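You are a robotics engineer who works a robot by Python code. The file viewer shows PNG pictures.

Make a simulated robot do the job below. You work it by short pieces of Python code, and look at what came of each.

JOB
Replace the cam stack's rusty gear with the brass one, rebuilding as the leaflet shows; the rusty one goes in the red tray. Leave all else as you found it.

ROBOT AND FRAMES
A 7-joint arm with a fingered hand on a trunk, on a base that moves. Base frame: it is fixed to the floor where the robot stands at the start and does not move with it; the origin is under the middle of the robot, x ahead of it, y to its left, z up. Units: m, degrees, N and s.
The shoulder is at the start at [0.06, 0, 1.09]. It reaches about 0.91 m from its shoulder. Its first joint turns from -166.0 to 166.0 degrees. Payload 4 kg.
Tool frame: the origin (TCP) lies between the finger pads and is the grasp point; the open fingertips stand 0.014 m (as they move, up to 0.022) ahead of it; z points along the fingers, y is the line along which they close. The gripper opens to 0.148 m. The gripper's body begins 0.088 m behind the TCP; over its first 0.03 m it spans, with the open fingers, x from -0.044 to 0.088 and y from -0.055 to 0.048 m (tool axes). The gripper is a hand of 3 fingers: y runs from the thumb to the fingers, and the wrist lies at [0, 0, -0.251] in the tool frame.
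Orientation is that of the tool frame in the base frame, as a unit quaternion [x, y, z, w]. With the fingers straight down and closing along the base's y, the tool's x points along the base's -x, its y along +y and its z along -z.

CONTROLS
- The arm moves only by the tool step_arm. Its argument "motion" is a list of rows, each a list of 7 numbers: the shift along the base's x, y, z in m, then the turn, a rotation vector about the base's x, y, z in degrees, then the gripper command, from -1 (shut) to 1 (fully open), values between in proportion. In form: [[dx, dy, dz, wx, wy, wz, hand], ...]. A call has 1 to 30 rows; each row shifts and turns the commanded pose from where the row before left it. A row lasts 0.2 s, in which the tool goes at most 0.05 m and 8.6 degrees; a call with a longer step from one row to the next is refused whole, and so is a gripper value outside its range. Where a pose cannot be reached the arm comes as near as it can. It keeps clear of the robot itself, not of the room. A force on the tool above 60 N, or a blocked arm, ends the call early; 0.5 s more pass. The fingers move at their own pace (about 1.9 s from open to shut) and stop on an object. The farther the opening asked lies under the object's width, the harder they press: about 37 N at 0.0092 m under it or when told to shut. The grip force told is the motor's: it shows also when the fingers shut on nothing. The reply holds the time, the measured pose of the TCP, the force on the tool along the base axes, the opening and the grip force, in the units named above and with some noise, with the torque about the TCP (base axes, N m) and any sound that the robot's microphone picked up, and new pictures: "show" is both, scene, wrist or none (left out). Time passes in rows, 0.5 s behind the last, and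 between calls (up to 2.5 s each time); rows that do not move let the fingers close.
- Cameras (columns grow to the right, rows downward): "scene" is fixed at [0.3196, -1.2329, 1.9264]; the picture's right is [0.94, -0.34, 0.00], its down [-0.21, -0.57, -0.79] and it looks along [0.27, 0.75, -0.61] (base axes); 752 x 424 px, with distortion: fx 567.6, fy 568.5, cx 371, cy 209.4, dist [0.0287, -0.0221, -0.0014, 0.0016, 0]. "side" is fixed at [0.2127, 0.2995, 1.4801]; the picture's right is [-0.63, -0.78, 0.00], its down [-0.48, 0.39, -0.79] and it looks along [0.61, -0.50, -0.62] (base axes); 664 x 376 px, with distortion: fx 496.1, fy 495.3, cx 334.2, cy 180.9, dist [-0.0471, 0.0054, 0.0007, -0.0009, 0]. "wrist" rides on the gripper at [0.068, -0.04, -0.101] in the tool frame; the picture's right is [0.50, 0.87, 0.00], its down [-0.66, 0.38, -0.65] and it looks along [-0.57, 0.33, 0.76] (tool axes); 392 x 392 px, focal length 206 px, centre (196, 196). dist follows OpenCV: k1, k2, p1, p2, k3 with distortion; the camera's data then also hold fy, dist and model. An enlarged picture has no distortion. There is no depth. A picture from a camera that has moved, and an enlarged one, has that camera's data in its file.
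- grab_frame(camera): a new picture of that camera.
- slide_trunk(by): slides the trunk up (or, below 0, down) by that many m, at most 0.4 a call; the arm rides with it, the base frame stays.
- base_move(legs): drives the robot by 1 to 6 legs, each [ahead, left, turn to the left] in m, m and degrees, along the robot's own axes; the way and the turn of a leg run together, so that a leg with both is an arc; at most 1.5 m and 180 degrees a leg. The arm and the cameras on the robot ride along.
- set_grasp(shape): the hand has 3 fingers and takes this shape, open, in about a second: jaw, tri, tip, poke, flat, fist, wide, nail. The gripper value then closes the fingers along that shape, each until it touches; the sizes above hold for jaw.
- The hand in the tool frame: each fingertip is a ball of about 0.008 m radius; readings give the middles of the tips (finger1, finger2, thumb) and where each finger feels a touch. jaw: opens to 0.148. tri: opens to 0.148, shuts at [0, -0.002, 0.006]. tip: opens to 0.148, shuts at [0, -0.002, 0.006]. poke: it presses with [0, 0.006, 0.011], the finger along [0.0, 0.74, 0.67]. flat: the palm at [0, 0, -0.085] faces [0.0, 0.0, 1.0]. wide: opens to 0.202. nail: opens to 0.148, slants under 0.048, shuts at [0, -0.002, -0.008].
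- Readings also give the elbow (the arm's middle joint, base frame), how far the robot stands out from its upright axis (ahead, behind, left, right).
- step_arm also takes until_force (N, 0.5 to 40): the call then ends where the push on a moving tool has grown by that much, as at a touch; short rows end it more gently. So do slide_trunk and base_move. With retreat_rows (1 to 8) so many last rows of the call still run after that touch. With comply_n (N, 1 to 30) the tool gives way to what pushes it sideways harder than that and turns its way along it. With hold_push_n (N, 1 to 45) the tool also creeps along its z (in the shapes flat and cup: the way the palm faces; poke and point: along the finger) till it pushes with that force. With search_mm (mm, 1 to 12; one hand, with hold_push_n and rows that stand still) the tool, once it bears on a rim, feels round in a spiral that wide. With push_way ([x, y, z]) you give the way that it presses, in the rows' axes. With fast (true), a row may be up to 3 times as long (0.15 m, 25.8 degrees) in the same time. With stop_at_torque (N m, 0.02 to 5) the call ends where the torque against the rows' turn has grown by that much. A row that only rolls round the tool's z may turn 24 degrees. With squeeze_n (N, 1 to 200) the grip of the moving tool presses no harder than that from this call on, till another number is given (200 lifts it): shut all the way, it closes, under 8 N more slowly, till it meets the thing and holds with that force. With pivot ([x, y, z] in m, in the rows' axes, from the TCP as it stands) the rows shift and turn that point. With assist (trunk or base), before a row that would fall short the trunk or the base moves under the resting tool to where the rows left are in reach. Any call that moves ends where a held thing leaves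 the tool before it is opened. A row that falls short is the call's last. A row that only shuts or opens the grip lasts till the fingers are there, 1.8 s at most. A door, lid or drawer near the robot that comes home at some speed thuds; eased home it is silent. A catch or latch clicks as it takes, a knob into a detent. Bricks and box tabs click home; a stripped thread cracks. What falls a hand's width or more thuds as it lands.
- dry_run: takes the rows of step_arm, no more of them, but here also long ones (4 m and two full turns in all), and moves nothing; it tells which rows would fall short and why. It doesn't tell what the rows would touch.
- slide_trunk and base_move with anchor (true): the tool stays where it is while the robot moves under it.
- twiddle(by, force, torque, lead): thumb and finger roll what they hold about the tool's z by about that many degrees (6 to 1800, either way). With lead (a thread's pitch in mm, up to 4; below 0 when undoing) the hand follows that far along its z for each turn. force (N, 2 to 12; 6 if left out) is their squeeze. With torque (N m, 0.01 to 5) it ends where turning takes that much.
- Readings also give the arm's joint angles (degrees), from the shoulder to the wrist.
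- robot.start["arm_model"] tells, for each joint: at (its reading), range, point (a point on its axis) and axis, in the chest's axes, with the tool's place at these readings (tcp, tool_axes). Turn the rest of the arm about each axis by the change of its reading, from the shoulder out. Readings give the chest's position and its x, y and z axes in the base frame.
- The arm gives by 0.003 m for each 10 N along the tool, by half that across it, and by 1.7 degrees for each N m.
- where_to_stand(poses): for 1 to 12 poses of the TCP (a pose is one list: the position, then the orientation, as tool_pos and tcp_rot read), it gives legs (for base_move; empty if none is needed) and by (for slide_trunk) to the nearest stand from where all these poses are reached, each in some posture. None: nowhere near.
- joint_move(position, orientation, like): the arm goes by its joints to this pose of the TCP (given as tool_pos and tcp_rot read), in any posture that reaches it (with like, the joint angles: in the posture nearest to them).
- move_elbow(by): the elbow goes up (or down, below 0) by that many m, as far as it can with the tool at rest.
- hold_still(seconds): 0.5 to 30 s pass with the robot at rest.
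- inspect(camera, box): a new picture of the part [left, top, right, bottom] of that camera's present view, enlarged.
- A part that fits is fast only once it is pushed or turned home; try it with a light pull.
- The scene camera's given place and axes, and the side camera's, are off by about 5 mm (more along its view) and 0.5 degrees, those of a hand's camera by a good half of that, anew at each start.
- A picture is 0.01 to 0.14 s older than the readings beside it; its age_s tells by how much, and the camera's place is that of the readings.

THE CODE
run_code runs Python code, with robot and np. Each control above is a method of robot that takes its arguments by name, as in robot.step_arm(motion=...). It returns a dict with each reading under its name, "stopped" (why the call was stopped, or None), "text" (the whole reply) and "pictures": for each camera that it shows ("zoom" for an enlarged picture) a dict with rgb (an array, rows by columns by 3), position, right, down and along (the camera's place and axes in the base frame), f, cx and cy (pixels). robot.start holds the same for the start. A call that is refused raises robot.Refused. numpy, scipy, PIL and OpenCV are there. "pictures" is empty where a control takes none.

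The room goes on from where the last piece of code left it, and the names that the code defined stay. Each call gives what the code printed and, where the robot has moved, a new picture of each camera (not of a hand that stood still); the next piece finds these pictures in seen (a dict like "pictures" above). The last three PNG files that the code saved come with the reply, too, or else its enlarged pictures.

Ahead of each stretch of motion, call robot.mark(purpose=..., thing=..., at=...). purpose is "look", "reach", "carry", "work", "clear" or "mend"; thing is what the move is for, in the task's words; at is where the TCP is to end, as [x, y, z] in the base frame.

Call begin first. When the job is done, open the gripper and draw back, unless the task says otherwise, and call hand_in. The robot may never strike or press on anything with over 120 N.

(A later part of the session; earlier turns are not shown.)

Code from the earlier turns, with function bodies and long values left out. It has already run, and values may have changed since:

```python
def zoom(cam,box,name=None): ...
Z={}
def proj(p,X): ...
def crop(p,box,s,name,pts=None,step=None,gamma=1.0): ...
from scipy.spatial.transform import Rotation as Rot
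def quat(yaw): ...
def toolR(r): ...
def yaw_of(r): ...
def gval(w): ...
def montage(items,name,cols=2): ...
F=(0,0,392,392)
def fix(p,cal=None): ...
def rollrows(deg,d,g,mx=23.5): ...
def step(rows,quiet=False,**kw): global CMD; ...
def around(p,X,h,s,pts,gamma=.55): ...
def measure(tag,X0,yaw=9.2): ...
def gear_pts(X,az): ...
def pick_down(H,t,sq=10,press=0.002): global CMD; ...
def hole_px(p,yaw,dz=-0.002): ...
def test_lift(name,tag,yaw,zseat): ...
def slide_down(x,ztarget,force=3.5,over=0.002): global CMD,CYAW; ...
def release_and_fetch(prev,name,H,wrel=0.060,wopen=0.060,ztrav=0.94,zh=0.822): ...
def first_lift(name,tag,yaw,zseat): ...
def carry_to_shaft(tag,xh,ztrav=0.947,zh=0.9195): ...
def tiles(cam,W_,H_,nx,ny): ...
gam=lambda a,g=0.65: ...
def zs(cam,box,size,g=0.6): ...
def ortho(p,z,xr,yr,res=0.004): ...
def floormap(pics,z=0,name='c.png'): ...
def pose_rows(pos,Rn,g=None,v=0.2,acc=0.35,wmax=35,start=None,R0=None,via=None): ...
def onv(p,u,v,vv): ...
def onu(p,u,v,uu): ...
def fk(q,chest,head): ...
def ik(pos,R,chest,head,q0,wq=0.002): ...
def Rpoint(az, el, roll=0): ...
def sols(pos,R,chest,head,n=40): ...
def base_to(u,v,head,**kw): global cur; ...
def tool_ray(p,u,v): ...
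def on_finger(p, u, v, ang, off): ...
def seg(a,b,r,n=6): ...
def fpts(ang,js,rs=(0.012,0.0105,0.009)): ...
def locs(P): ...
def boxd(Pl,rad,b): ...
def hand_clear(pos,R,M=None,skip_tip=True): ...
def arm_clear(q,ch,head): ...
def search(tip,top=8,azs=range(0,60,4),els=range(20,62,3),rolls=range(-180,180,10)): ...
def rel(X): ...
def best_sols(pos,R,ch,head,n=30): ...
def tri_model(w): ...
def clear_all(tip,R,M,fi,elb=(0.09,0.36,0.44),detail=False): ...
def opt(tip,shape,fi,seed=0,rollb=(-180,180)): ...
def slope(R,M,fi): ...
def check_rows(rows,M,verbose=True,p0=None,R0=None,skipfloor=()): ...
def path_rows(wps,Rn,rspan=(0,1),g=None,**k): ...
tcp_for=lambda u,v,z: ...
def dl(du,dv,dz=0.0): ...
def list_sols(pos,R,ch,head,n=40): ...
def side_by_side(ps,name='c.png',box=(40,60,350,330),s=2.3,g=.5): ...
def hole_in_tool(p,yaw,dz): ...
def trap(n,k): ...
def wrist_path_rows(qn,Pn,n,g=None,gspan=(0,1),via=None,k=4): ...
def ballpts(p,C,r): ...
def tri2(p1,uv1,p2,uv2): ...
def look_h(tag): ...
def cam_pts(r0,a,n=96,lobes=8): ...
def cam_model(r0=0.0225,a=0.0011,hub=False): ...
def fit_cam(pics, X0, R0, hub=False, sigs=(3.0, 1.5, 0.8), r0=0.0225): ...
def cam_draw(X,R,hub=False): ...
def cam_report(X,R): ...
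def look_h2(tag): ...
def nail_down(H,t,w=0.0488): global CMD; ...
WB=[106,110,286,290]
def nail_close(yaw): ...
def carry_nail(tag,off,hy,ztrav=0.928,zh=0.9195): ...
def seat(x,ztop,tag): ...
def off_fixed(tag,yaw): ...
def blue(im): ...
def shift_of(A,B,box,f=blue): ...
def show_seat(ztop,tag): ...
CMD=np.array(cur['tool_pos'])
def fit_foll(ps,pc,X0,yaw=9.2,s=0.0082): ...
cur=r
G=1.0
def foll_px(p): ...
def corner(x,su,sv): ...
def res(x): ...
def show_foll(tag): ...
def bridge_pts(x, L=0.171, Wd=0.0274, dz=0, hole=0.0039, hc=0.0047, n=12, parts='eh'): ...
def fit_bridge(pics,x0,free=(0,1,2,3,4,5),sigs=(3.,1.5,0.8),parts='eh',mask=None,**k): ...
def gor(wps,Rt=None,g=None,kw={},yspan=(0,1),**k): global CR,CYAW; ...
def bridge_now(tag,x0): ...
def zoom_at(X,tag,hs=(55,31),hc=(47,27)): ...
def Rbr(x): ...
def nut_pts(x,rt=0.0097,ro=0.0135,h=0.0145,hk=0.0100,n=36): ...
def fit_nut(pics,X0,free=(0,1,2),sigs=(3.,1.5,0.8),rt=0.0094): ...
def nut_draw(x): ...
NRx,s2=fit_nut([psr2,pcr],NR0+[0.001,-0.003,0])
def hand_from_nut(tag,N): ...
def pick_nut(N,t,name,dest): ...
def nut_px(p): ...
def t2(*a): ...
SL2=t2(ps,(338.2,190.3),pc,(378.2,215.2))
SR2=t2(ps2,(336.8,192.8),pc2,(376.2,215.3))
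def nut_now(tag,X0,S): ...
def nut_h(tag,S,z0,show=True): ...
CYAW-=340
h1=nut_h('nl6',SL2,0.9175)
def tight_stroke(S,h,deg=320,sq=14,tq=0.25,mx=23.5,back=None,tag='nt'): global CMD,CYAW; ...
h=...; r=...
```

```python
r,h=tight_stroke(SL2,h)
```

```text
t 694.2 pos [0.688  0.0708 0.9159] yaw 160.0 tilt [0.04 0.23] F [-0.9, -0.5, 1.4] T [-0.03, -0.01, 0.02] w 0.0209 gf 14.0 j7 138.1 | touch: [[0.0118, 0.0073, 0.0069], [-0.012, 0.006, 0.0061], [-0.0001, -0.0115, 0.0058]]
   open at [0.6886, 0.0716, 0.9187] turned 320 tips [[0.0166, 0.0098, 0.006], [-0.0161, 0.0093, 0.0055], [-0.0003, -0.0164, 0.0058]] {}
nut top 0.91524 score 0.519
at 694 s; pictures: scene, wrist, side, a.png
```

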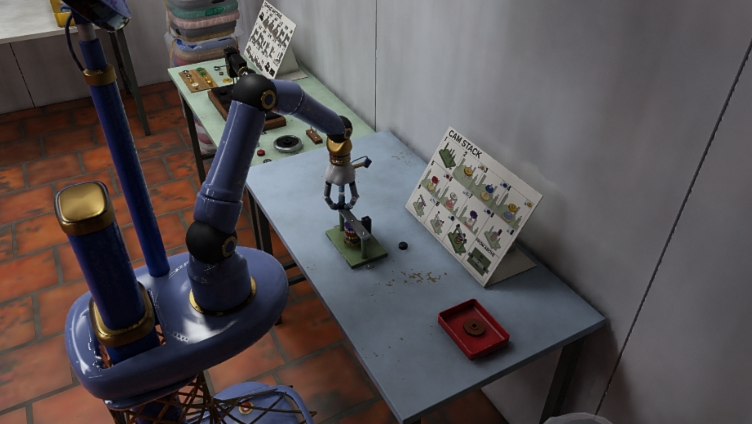

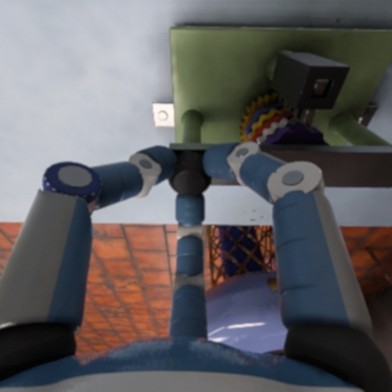

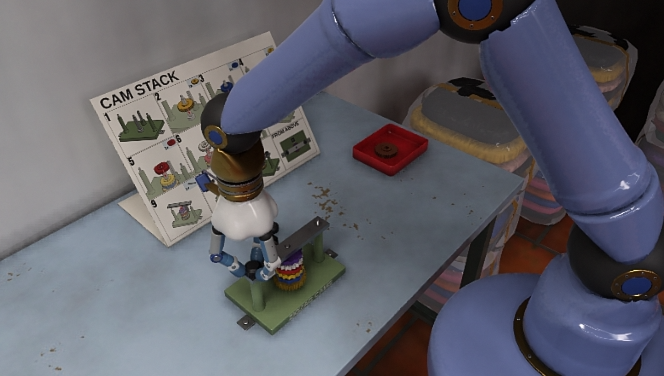

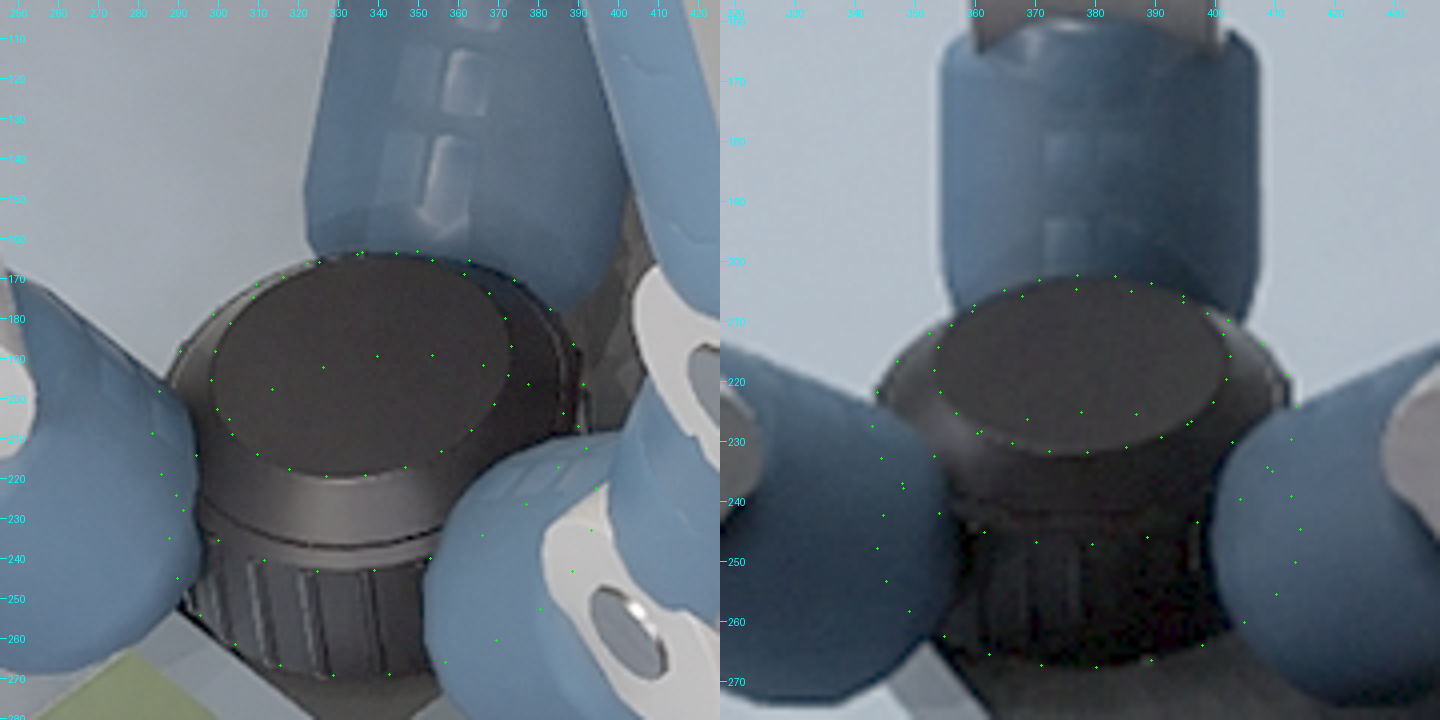

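```python
r,h=tight_stroke(SL2,h,deg=320,mx=12,tq=0.2,sq=16);print(r['text'])
```

```text
t 704.1 pos [0.6886 0.0703 0.9153] yaw -101.0 tilt [-0.41 -0.04] F [0.0, -0.7, 0.0] T [-0.01, 0.03, 0.19] w 0.0201 gf 15.9 j7 52.2 STOP stopped in row 21: the torque grew by the amount asked; the commanded pose is now the measured one | touch: [[0.0119, 0.0061, 0.0052], [-0.0114, 0.007, 0.0054], [-0.0003, -0.0123, 0.0059]]
   open at [0.689, 0.0714, 0.9172] turned 221 tips [[0.0163, 0.0085, 0.0052], [-0.0139, 0.011, 0.0053], [0.0001, -0.0169, 0.0064]] {}
nut top 0.91469 score 0.537
t: 704.1
tool_pos: [0.6886, 0.0703, 0.9153]
tcp_rot: [0.771, 0.636, -0.003, -0.002]
wrist_force: [0.0, -0.7, 0.0]
torque: [-0.01, 0.03, 0.19]
width: 0.0201
gripper_force: 15.9
shape: tri
fingertips: [[0.0163, 0.0085, 0.0052], [-0.0139, 0.011, 0.0053], [0.0001, -0.0169, 0.0064]]
touch: [[0.0119, 0.0061, 0.0052], [-0.0114, 0.007, 0.0054], [-0.0003, -0.0123, 0.0059]]
joint angles: [-14.3, 30.8, 13.4, 102.8, -8.9, 47.8, 52.2]
elbow: [0.4867, -0.0994, 1.3617]
joints allow a turn about the tool's z of: [170.0, -260.0]
trunk travel left (down, up): [-0.523, 0.067]
robot x, y, heading: [0.2464, -0.196, 9.2]
stands out: [0.537, 0.324, 0.328, 0.308]
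chest position: [0.2475, -0.1972, 1.0874]
chest axes: [[0.9868, 0.1617, -0.0001], [-0.1617, 0.9868, -0.0001], [0.0001, 0.0001, 1.0]]
stopped in row 21: the torque grew by the amount asked; the commanded pose is now the measured one
at 704 s; pictures: scene, wrist, side, a.png
```

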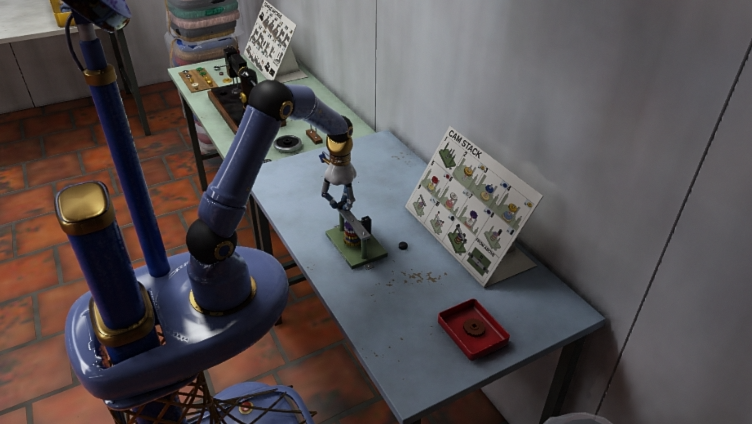

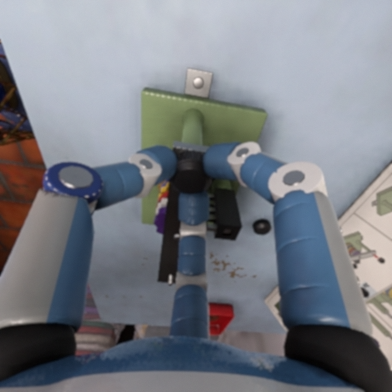

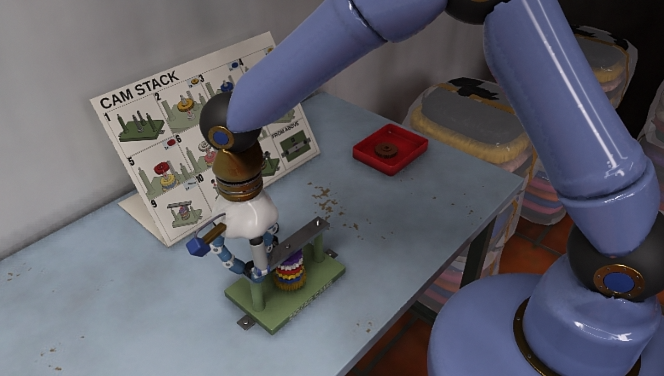

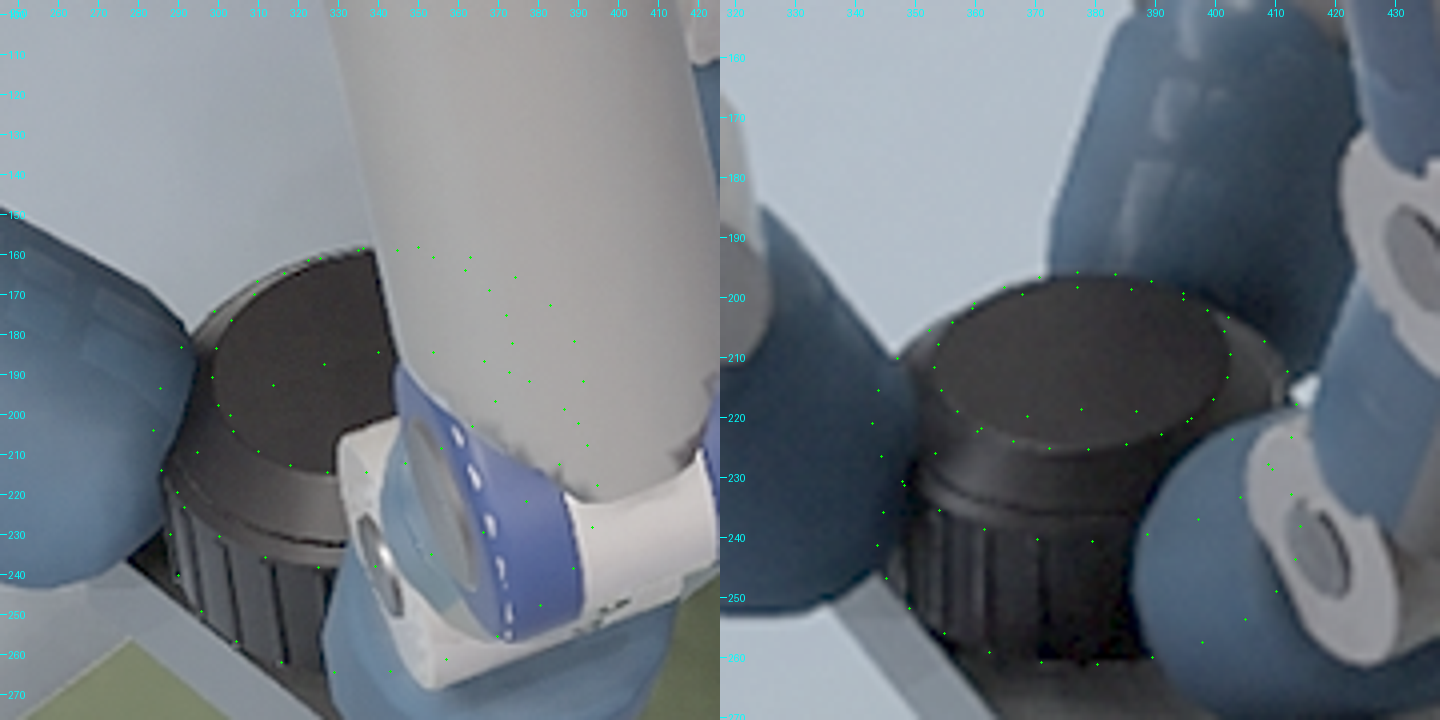

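```python
y0=yaw_of(cur)
r=step([[0,0,0,0,0,-3,-1]]*6,stop_at_torque=0.11);print('turned',y0-yaw_of(cur),r['fingertips'],r['text'].split('chest axes')[1][80:])
h=nut_h('nl9',SL2,0.9147)
```

```text
t 705.4 pos [0.6888 0.07   0.9152] yaw -108.4 tilt [-0.64  0.1 ] F [0.8, -0.9, 0.5] T [0.0, 0.03, 0.27] w 0.0203 gf 15.6 j7 58.2 STOP stopped in row 4: the torque grew by the amount asked; the commanded pose is now the measured one | touch: [[0.0126, 0.0058, 0.0058], [-0.0113, 0.0071, 0.005], [0.0006, -0.0127, 0.0062]]
turned 7.430583833398558 [[0.0163, 0.0103, 0.0056], [-0.0143, 0.01, 0.0046], [0.0001, -0.0169, 0.0064]] pped in row 4: the torque grew by the amount asked; the commanded pose is now the measured one
nut top 0.91458 score 0.508
at 705 s; pictures: scene, wrist, side, a.png
```

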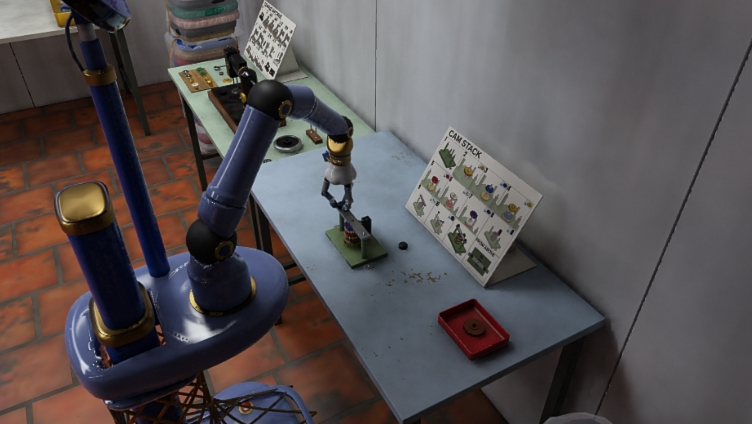

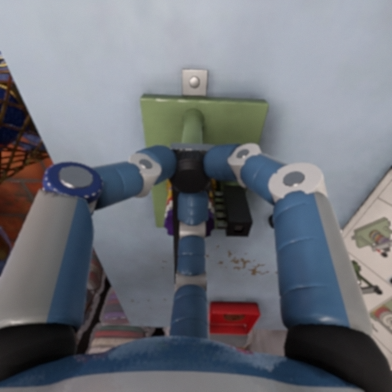

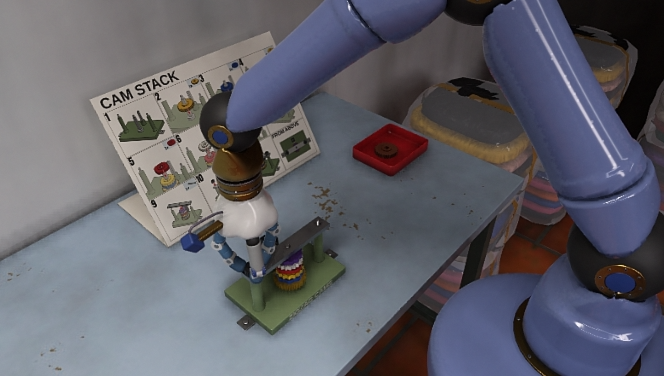

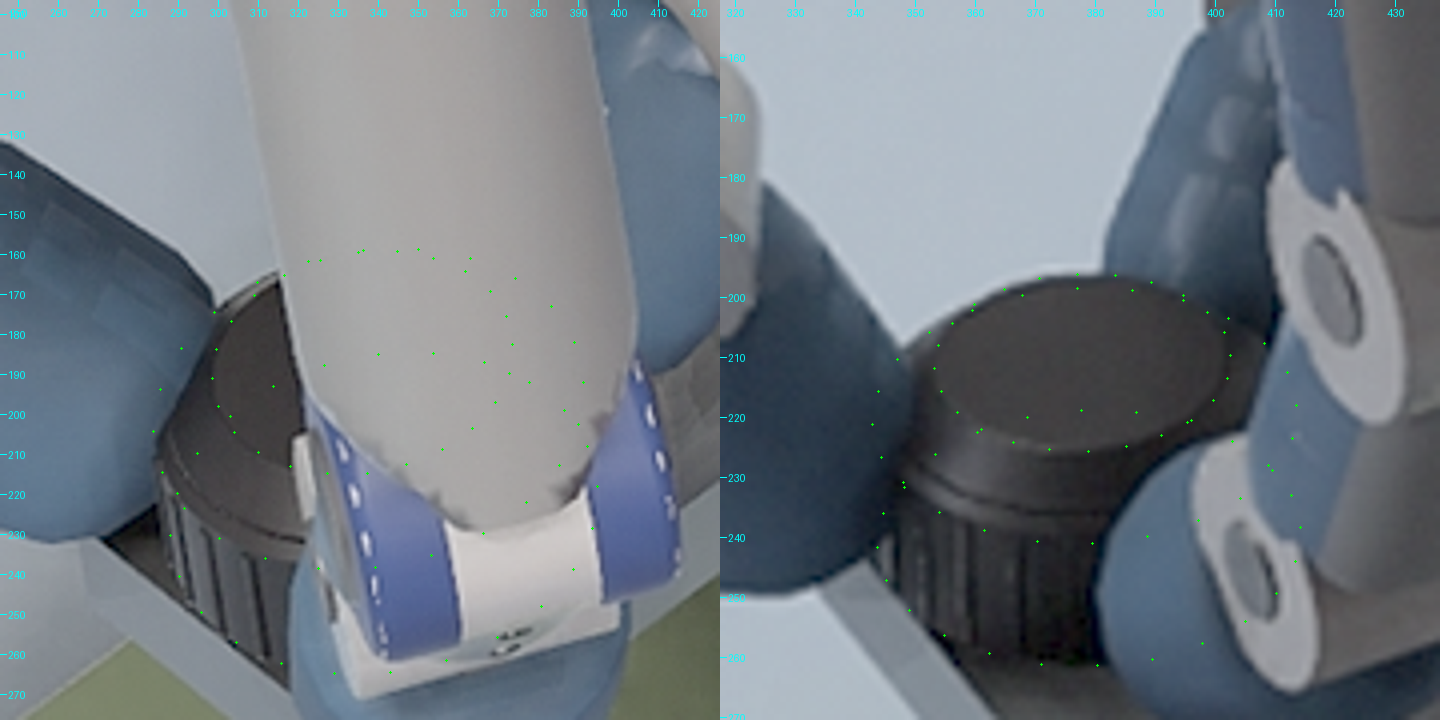

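```python
z0=cur['tool_pos'][2]
r=step([[0,0,0.001,0,0,0,-1]]*3,until_force=4)
h=nut_h('nl10',SL2,0.9147,False)
if h<0.9152:
    robot.mark(purpose="clear",thing="left thumb nut",at=[SL2[0],SL2[1],0.94])
    step([[0,0,0,0,0,0,gval(0.040)]],quiet=True);print('released',cur['width'],cur['wrist_force'],cur.get('touch'))
    CMD=np.array(cur['tool_pos']);CR=Rot.from_quat(cur['tcp_rot']);CYAW=yaw_of(cur)
    robot.mark(purpose="reach",thing="right thumb nut",at=[NRx[0],NRx[1],0.8155])
    T=NRx[:2]+[0.0,0.001]
    r=gor([[CMD[0],CMD[1],0.945],[*T,0.945],[*T,0.834]],Rot.from_quat(quat(35)),None,rad=0.02,yspan=(0.05,0.97),kw=dict(squeeze_n=200));print(r['fingertips'],r['joint angles'])
    t=hand_from_nut('nr1w',NRx)
    h=nut_h('nl11',SL2,0.9147)
```

```text
t 706.2 pos [0.689  0.07   0.9157] yaw -108.4 tilt [-0.73  0.04] F [0.2, -0.3, -2.9] T [0.02, 0.0, 0.28] w 0.0198 gf 15.4 j7 58.2 | touch: [[0.0108, 0.0066, 0.0059], [-0.0114, 0.006, 0.005], [0.0001, -0.0133, 0.0064]]
nut top 0.91465 score 0.522
released 0.0398 [-0.4, 0.0, -0.5] None
t 713.7 pos [ 0.8399 -0.0552  0.8344] yaw 34.9 tilt [-0.47 -0.03] F [-0.4, -0.1, -0.3] T [0.05, -0.02, -0.03] w 0.0402 gf 0.0 j7 -88.0
[[0.024, 0.0142, 0.0063], [-0.0238, 0.0145, 0.006], [0.0003, -0.0278, 0.0056]] [17.0, 56.6, 35.6, 80.3, -36.3, 55.1, -88.0]
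true tcp [ 0.8396 -0.056   0.8333] nut [ 0.8409 -0.0548  0.8143]
nut top 0.91477 score 0.762
at 714 s; pictures: scene, wrist, side, c.png, a.png
```

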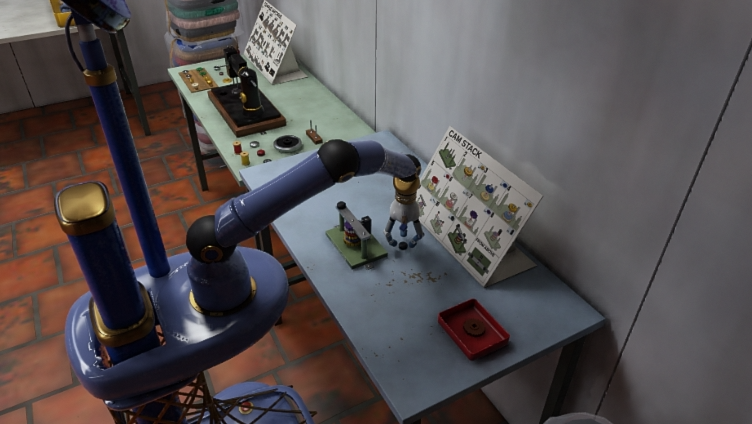

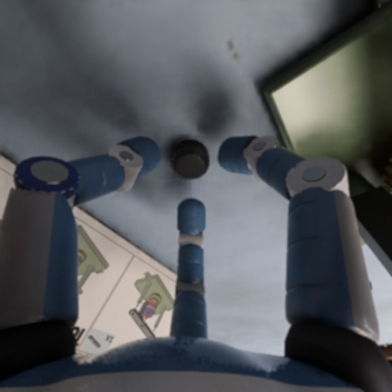

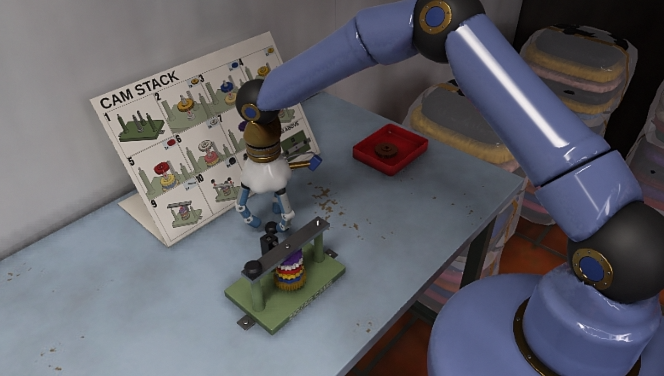

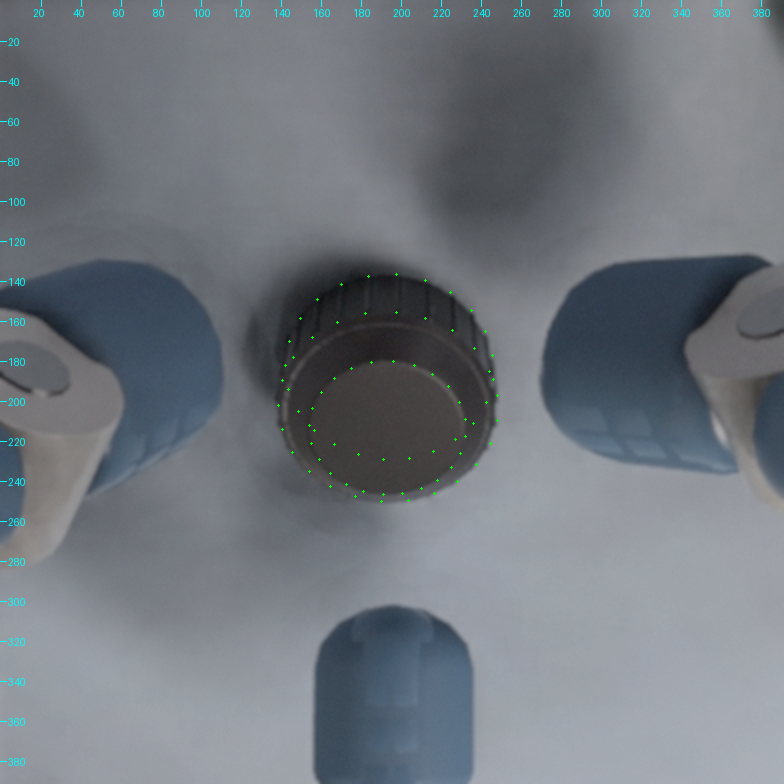

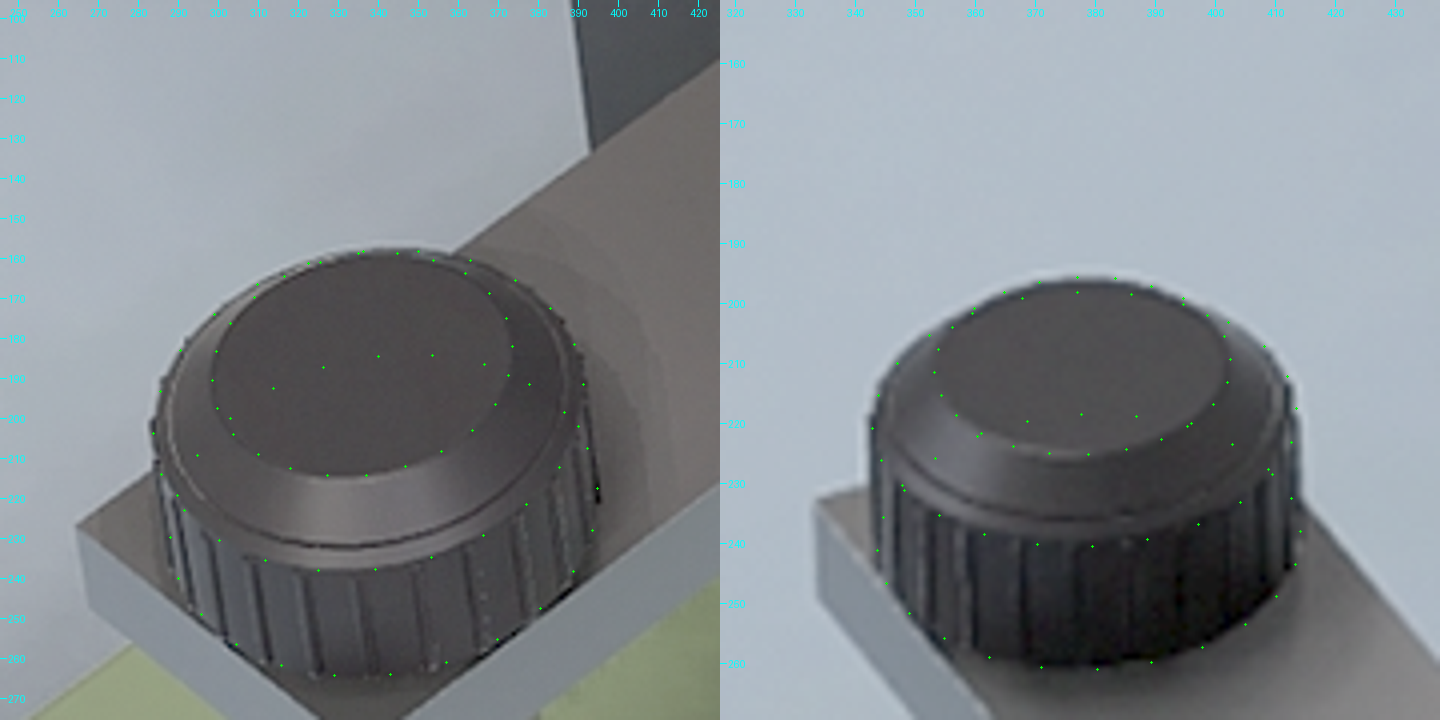

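```python
rv=(Rot.from_quat(quat(35))*Rot.from_quat(cur['tcp_rot']).inv()).as_rotvec(degrees=True);g=G
r=step([[0,0.0002,-0.002,*(rv*.4),g],[0,0.0002,-0.004,*(rv*.4),g],[0,0,-0.005,*(rv*.2),g],[0,0,-0.004,0,0,0,g],[0,0,-0.003,0,0,0,g],[0,0,-0.002,0,0,0,g]],until_force=2.5)
CR=Rot.from_quat(quat(35));CYAW=35
r=step([[0,0,0,0,0,0,-1]]*2,squeeze_n=14);print(r['fingertips'])
Z['nr2w']=zoom('wrist',WB);print(nut_px(Z['nr2w']))
if r['width']>0.018 and r['tool_pos'][2]<0.8172:
    robot.mark(purpose="carry",thing="right thumb nut",at=[SR2[0],SR2[1],0.920])
    r=step([[0,0,d,0,0,0,-1] for d in (0.002,0.004,0.006,0.006,0.003)]);print(r['fingertips'])
    Z['nr3w']=zoom('wrist',WB);print(nut_px(Z['nr3w']));crop(fix(Z['nr3w']),F,2,'c.png',gamma=.6)
    xn=nut_now('nr3',NRx+[0,0,0.02],NRx)
```

```text
t 715.7 pos [ 0.8406 -0.0534  0.815 ] yaw 35.3 tilt [0.15 0.29] F [-0.4, 0.2, 0.9] T [0.03, -0.04, 0.01] w 0.0401 gf 0.0 j7 -87.8 STOP stopped in row 6: the force on the tool changed by as much as was asked; the commanded pose now lies on the row's line, as far along as the tool got | touch: [None, [-0.0226, 0.0143, 0.0147], [0.0039, -0.0303, 0.0149]]
t 716.6 pos [ 0.8415 -0.0536  0.8158] yaw 35.3 tilt [0.29 0.21] F [0.52, -0.2, 1.99] T [-0.02, 0.0, -0.01] w 0.0209 gf 5.4 j7 -87.7 | touch: [[0.0133, 0.0054, 0.006], [-0.0142, 0.0075, 0.0108], [0.0016, -0.0174, 0.0114]]
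[[0.0181, 0.0108, 0.006], [-0.0165, 0.0102, 0.0072], [0.0001, -0.0194, 0.0067]]
(array([184.3, 156.1]), array([-0.0006,  0.0003,  0.001 ]))
t 718.0 pos [ 0.8413 -0.054   0.8364] yaw 35.4 tilt [0.29 0.21] F [-0.2, 0.4, -0.1] T [0.03, 0.0, 0.03] w 0.0229 gf 13.9 j7 -88.4 | touch: [[0.0117, 0.006, 0.005], [-0.0111, 0.0059, 0.0053], [0.0002, -0.0125, 0.0051]]
[[0.0156, 0.0091, 0.0051], [-0.0152, 0.0095, 0.0052], [-0.0003, -0.0165, 0.0048]]
(array([183.8, 157.9]), array([-0.0012,  0.0005,  0.001 ]))
nut [ 0.8406 -0.0556  0.8358] minus stud [-0.2827 -0.771  21.4785] score 0.623
at 718 s; pictures: scene, wrist, side, c.png, a.png
```

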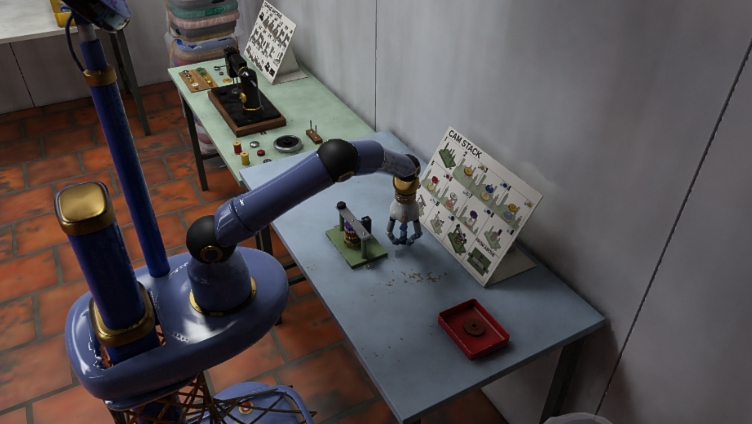

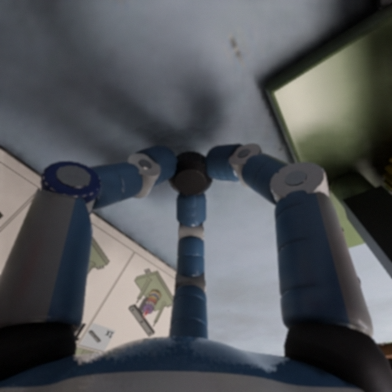

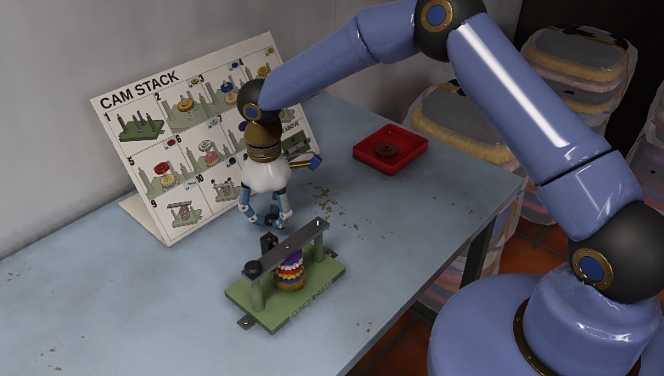

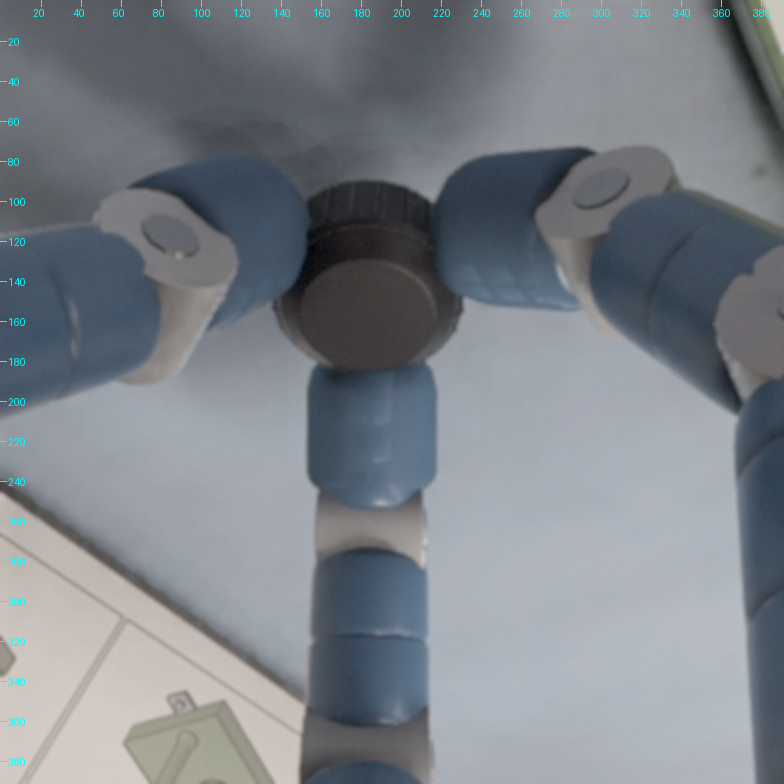

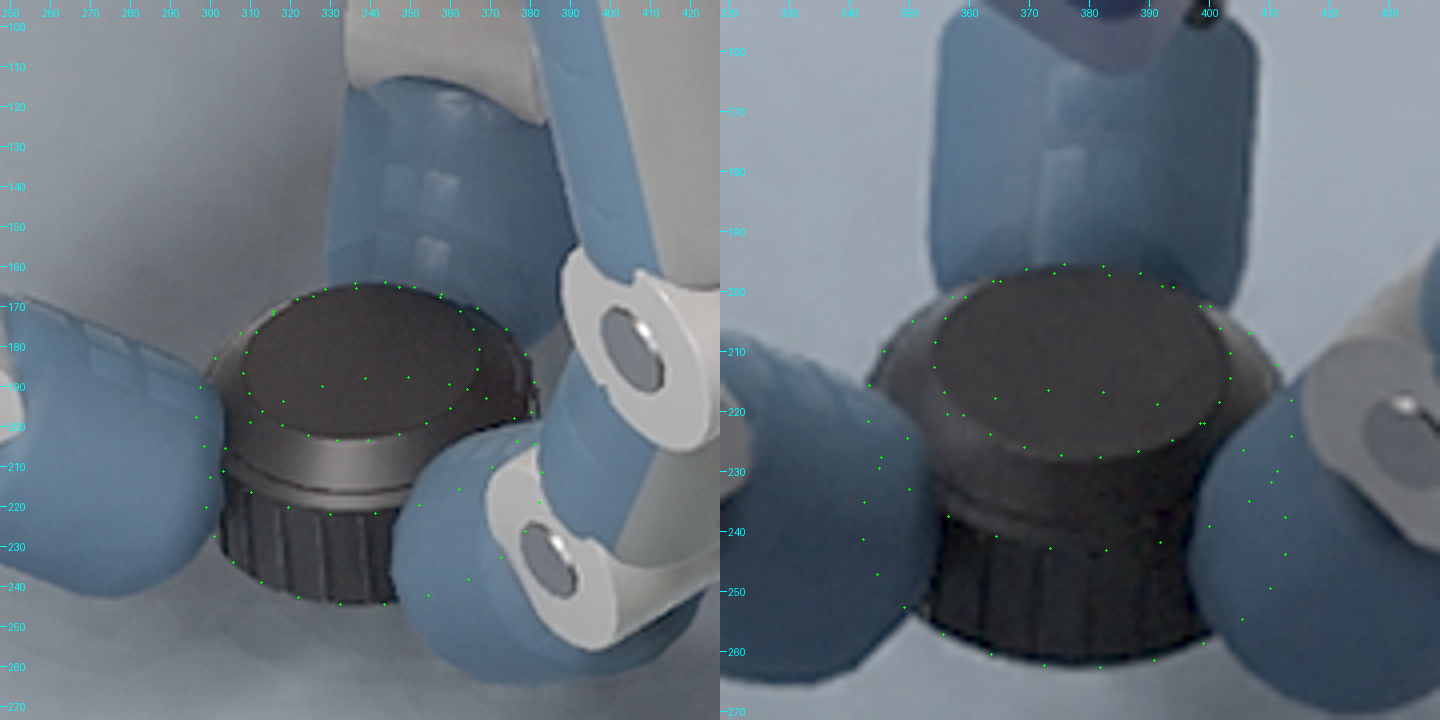

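```python
Tc=CMD+(np.r_[SR2[:2],0.9285]-xn)
r=gor([[CMD[0],CMD[1],0.937],[Tc[0],Tc[1],0.937],Tc],rad=0.02,v=0.12,acc=0.22);print(r['fingertips'],r['joint angles'])
xn=nut_now('nr4',np.r_[SR2[:2],0.9285],SR2)
Z['nr4w']=zoom('wrist',WB);print(nut_px(Z['nr4w']))
```

```text
t 721.4 pos [ 0.7111 -0.0711  0.9295] yaw 35.3 tilt [0.22 0.43] F [0.4, 0.3, 1.0] T [0.01, -0.03, -0.03] w 0.0228 gf 13.8 j7 -86.7 | touch: [[0.0115, 0.0064, 0.005], [-0.0127, 0.0049, 0.0046], [0.0, -0.0132, 0.0056]]
[[0.016, 0.0085, 0.0053], [-0.0152, 0.0095, 0.0052], [-0.0003, -0.0185, 0.006]] [28.4, 29.4, 43.5, 111.9, -26.5, 48.7, -86.7]
nut [ 0.7119 -0.0723  0.9297] minus stud [-0.1024  0.0806 20.1965] score 0.592
(array([180.9, 157.3]), array([-0.0014, -0.0003,  0.001 ]))
at 721 s; pictures: scene, wrist, side, a.png
```

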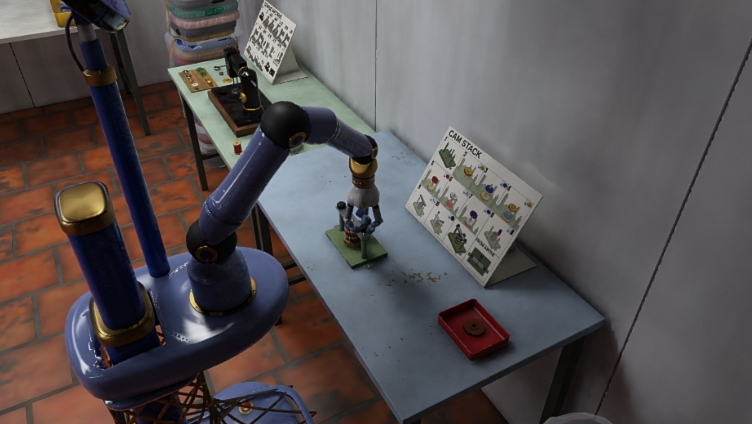

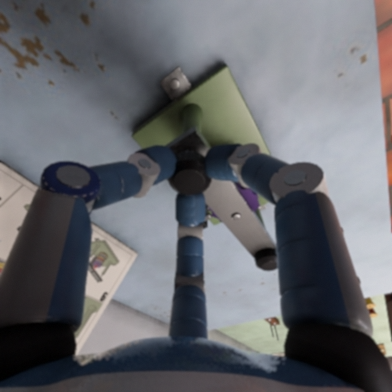

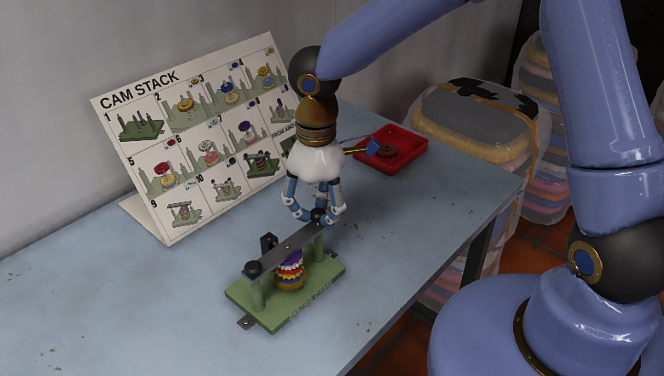

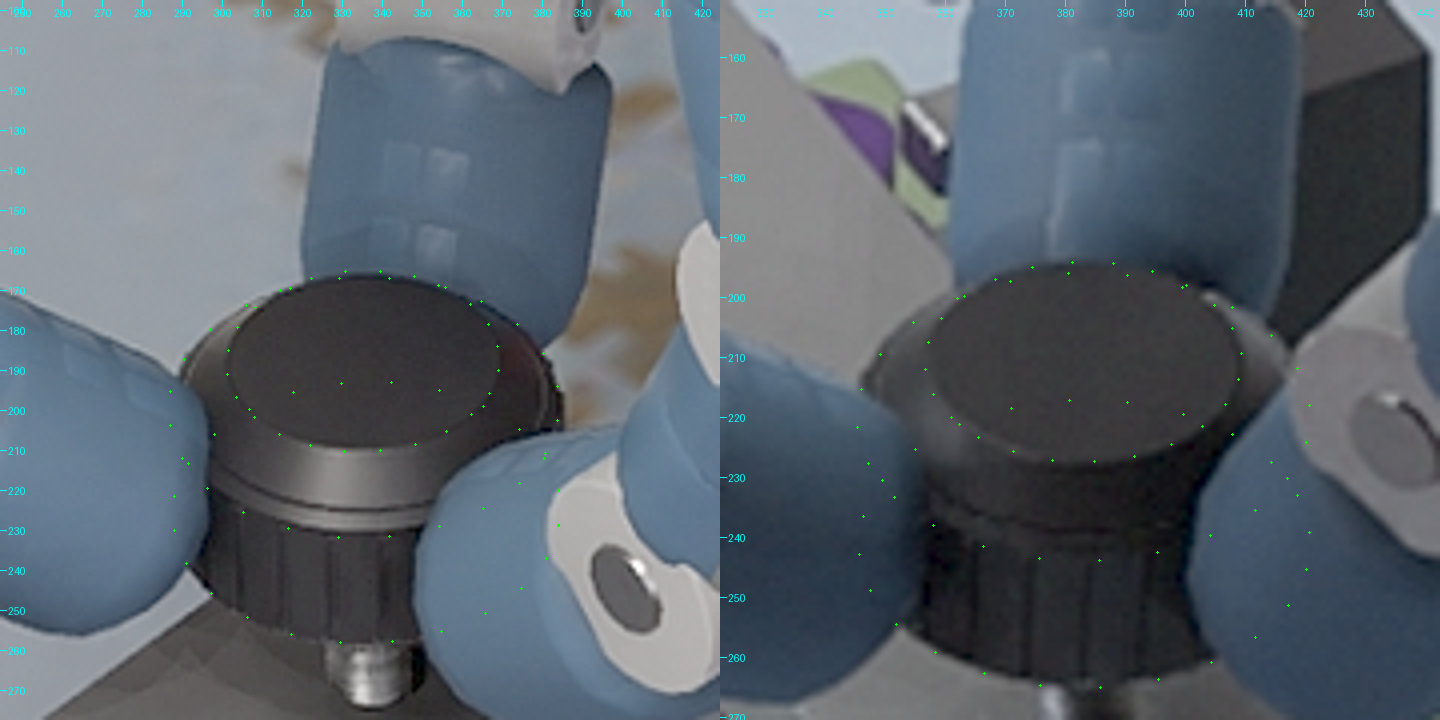

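```python
r=step([[0,0,-0.002,0,0,0,-1]]+[[0,0,-0.003,0,0,0,-1]]*2+[[0,0,-0.002,0,0,0,-1]]*3,until_force=3);print(r['fingertips'],CMD)
h0=nut_h('nr5',SR2,0.9195,True)
if 0.918<h0<0.921:
    robot.mark(purpose="work",thing="right thumb nut",at=[SR2[0],SR2[1],0.9165])
    r=step(rollrows(-255,0,-1),hold_push_n=3,stop_at_torque=0.25);print(r['fingertips'],r['joint angles'])
    CYAW-=255
    h=nut_h('nr6',SR2,h0-0.0007)
```

```text
t 723.1 pos [ 0.7113 -0.0705  0.9188] yaw 35.3 tilt [0.26 0.32] F [-0.4, 0.1, 0.6] T [0.0, -0.01, 0.02] w 0.0223 gf 14.0 j7 -85.7 STOP stopped in row 6: the force on the tool changed by as much as was asked; the commanded pose now lies on the row's line, as far along as the tool got | touch: [[0.0125, 0.005, 0.0046], [-0.0117, 0.0048, 0.0044], [0.0, -0.013, 0.0056]]
[[0.016, 0.0085, 0.0053], [-0.0152, 0.0095, 0.0052], [-0.0003, -0.0185, 0.006]] [ 0.7123 -0.0702  0.9188]
nut top 0.9194 score 0.519
t 725.9 pos [ 0.7124 -0.0721  0.9185] yaw 139.9 tilt [-0.09  0.76] F [-4.7, -2.4, 3.4] T [0.05, 0.05, 0.04] w 0.0222 gf 13.9 j7 135.6 | touch: [[0.0118, 0.0061, 0.0054], [-0.0113, 0.0049, 0.0051], [-0.0003, -0.0136, 0.006]]
[[0.0153, 0.0093, 0.005], [-0.0166, 0.0086, 0.0052], [0.0003, -0.0178, 0.005]] [-21.3, 25.6, -18.2, 111.9, 12.1, 44.3, 135.6]
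nut top 0.9187 score 0.535
at 726 s; pictures: scene, wrist, side, a.png
```

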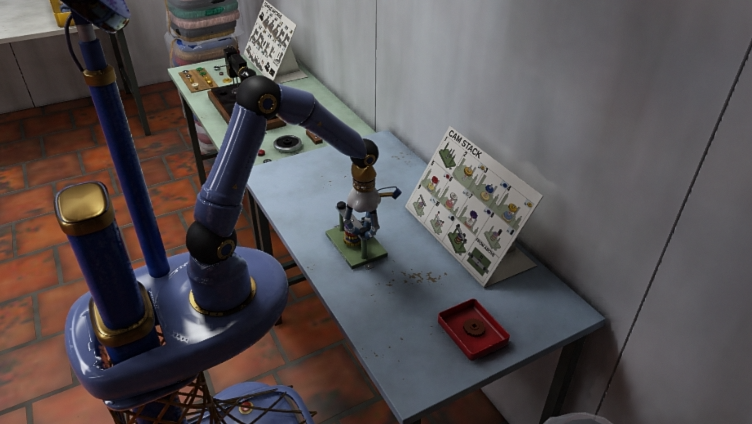

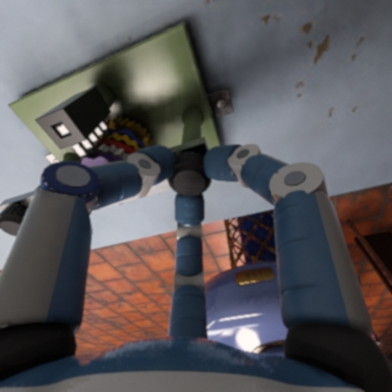

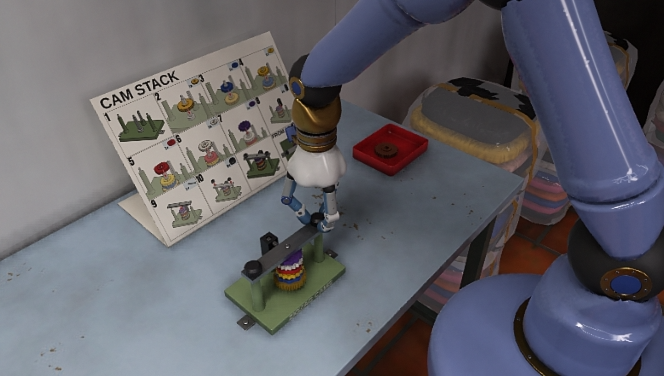

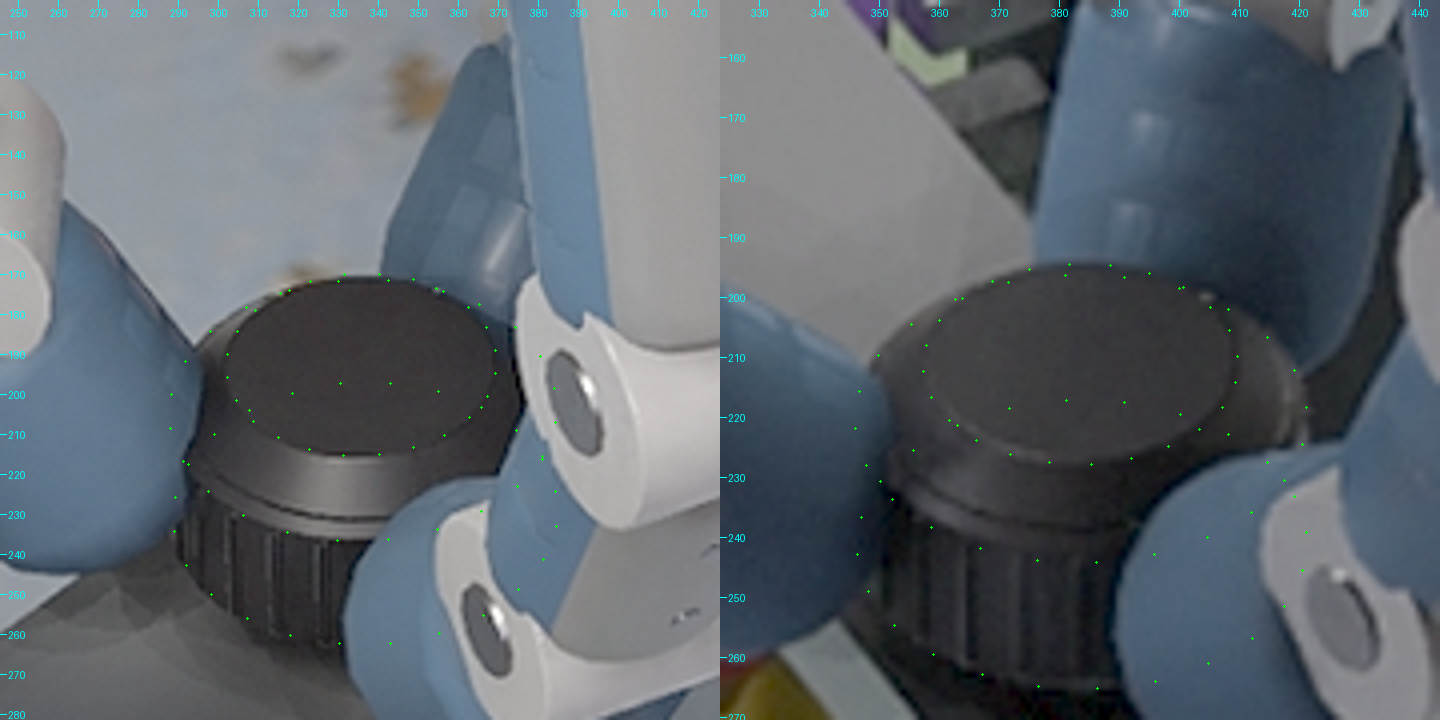

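```python
def tight_stroke(S,h,deg=320,sq=14,tq=0.25,mx=23.5,back=None,tag='nt',level=False):
    global CMD,CYAW
    gw=gval(0.034);back=deg if back is None else back
    f=np.array(cur['wrist_force'][:2]);sh=np.clip(f*0.0001,-0.0005,0.0005)
    dz=max(h+0.0014,0.9178)-cur['tool_pos'][2];dz=dz if abs(dz)>0.0010 else 0.0
    rows=rollrows(back,[sh[0],sh[1],dz],gw)
    if level:
        zt=toolR(cur)[:,2];rv=np.degrees(np.cross(zt,[0,0,-1.]))*0.7
        rows=[[0,0,0,*rv,gw]]+rows
    step([[0,0,0,0,0,0,gw]]+rows,quiet=True);a=cur;CYAW+=back
    y0=yaw_of(cur)
    r=step([[0,0,0,0,0,0,-1]]+rollrows(-deg,-0.001*deg/360,-1,mx=mx),squeeze_n=sq,stop_at_torque=tq)
    turned=(y0-yaw_of(cur))%360;CYAW-=turned
    print('   open at',a['tool_pos'],a['joint angles'][6],'turned',round(turned),'tips',r['fingertips'])
    return r,nut_h(tag,S,h-0.001*turned/360)
for k in range(3):
    r,h=tight_stroke(SR2,h,deg=330,level=(k==0))
    if r['stopped']: break
```

```text
t 735.9 pos [ 0.7118 -0.0711  0.917 ] yaw 140.1 tilt [-0.22  0.08] F [-0.2, -0.6, 0.8] T [-0.04, 0.04, 0.03] w 0.0237 gf 9.6 j7 136.0 | touch: [[0.0114, 0.0075, 0.0053], [-0.012, 0.0065, 0.0051], [-0.0012, -0.0114, 0.0051]]
   open at [0.7127, -0.0703, 0.9206] -151.8 turned 330 tips [[0.0155, 0.0096, 0.0049], [-0.0159, 0.0085, 0.005], [-0.0001, -0.0176, 0.0051]]
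nut top 0.91775 score 0.559
t 745.0 pos [ 0.7133 -0.0686  0.9164] yaw 139.5 tilt [-0.29 -0.14] F [-2.5, 0.7, 0.8] T [0.01, 0.04, 0.02] w 0.0206 gf 13.8 j7 136.0 | touch: [[0.0114, 0.0069, 0.006], [-0.0109, 0.008, 0.0059], [0.0014, -0.0119, 0.0052]]
   open at [0.7128, -0.0689, 0.9184] -151.9 turned 331 tips [[0.0155, 0.0104, 0.0063], [-0.016, 0.0088, 0.0069], [0.001, -0.0171, 0.005]]
nut top 0.9168 score 0.572
t 754.2 pos [ 0.7118 -0.0703  0.9176] yaw 139.8 tilt [-0.22  0.08] F [-1.4, -3.2, 0.6] T [-0.04, 0.05, 0.03] w 0.021 gf 13.8 j7 136.1 | touch: [[0.0122, 0.0062, 0.0055], [-0.0117, 0.0057, 0.0066], [0.0002, -0.0114, 0.0043]]
   open at [0.7115, -0.0708, 0.919] -151.4 turned 331 tips [[0.0154, 0.009, 0.0061], [-0.0159, 0.0091, 0.0063], [-0.0001, -0.0177, 0.005]]
nut top 0.91593 score 0.549
at 754 s; pictures: scene, wrist, side, a.png
```

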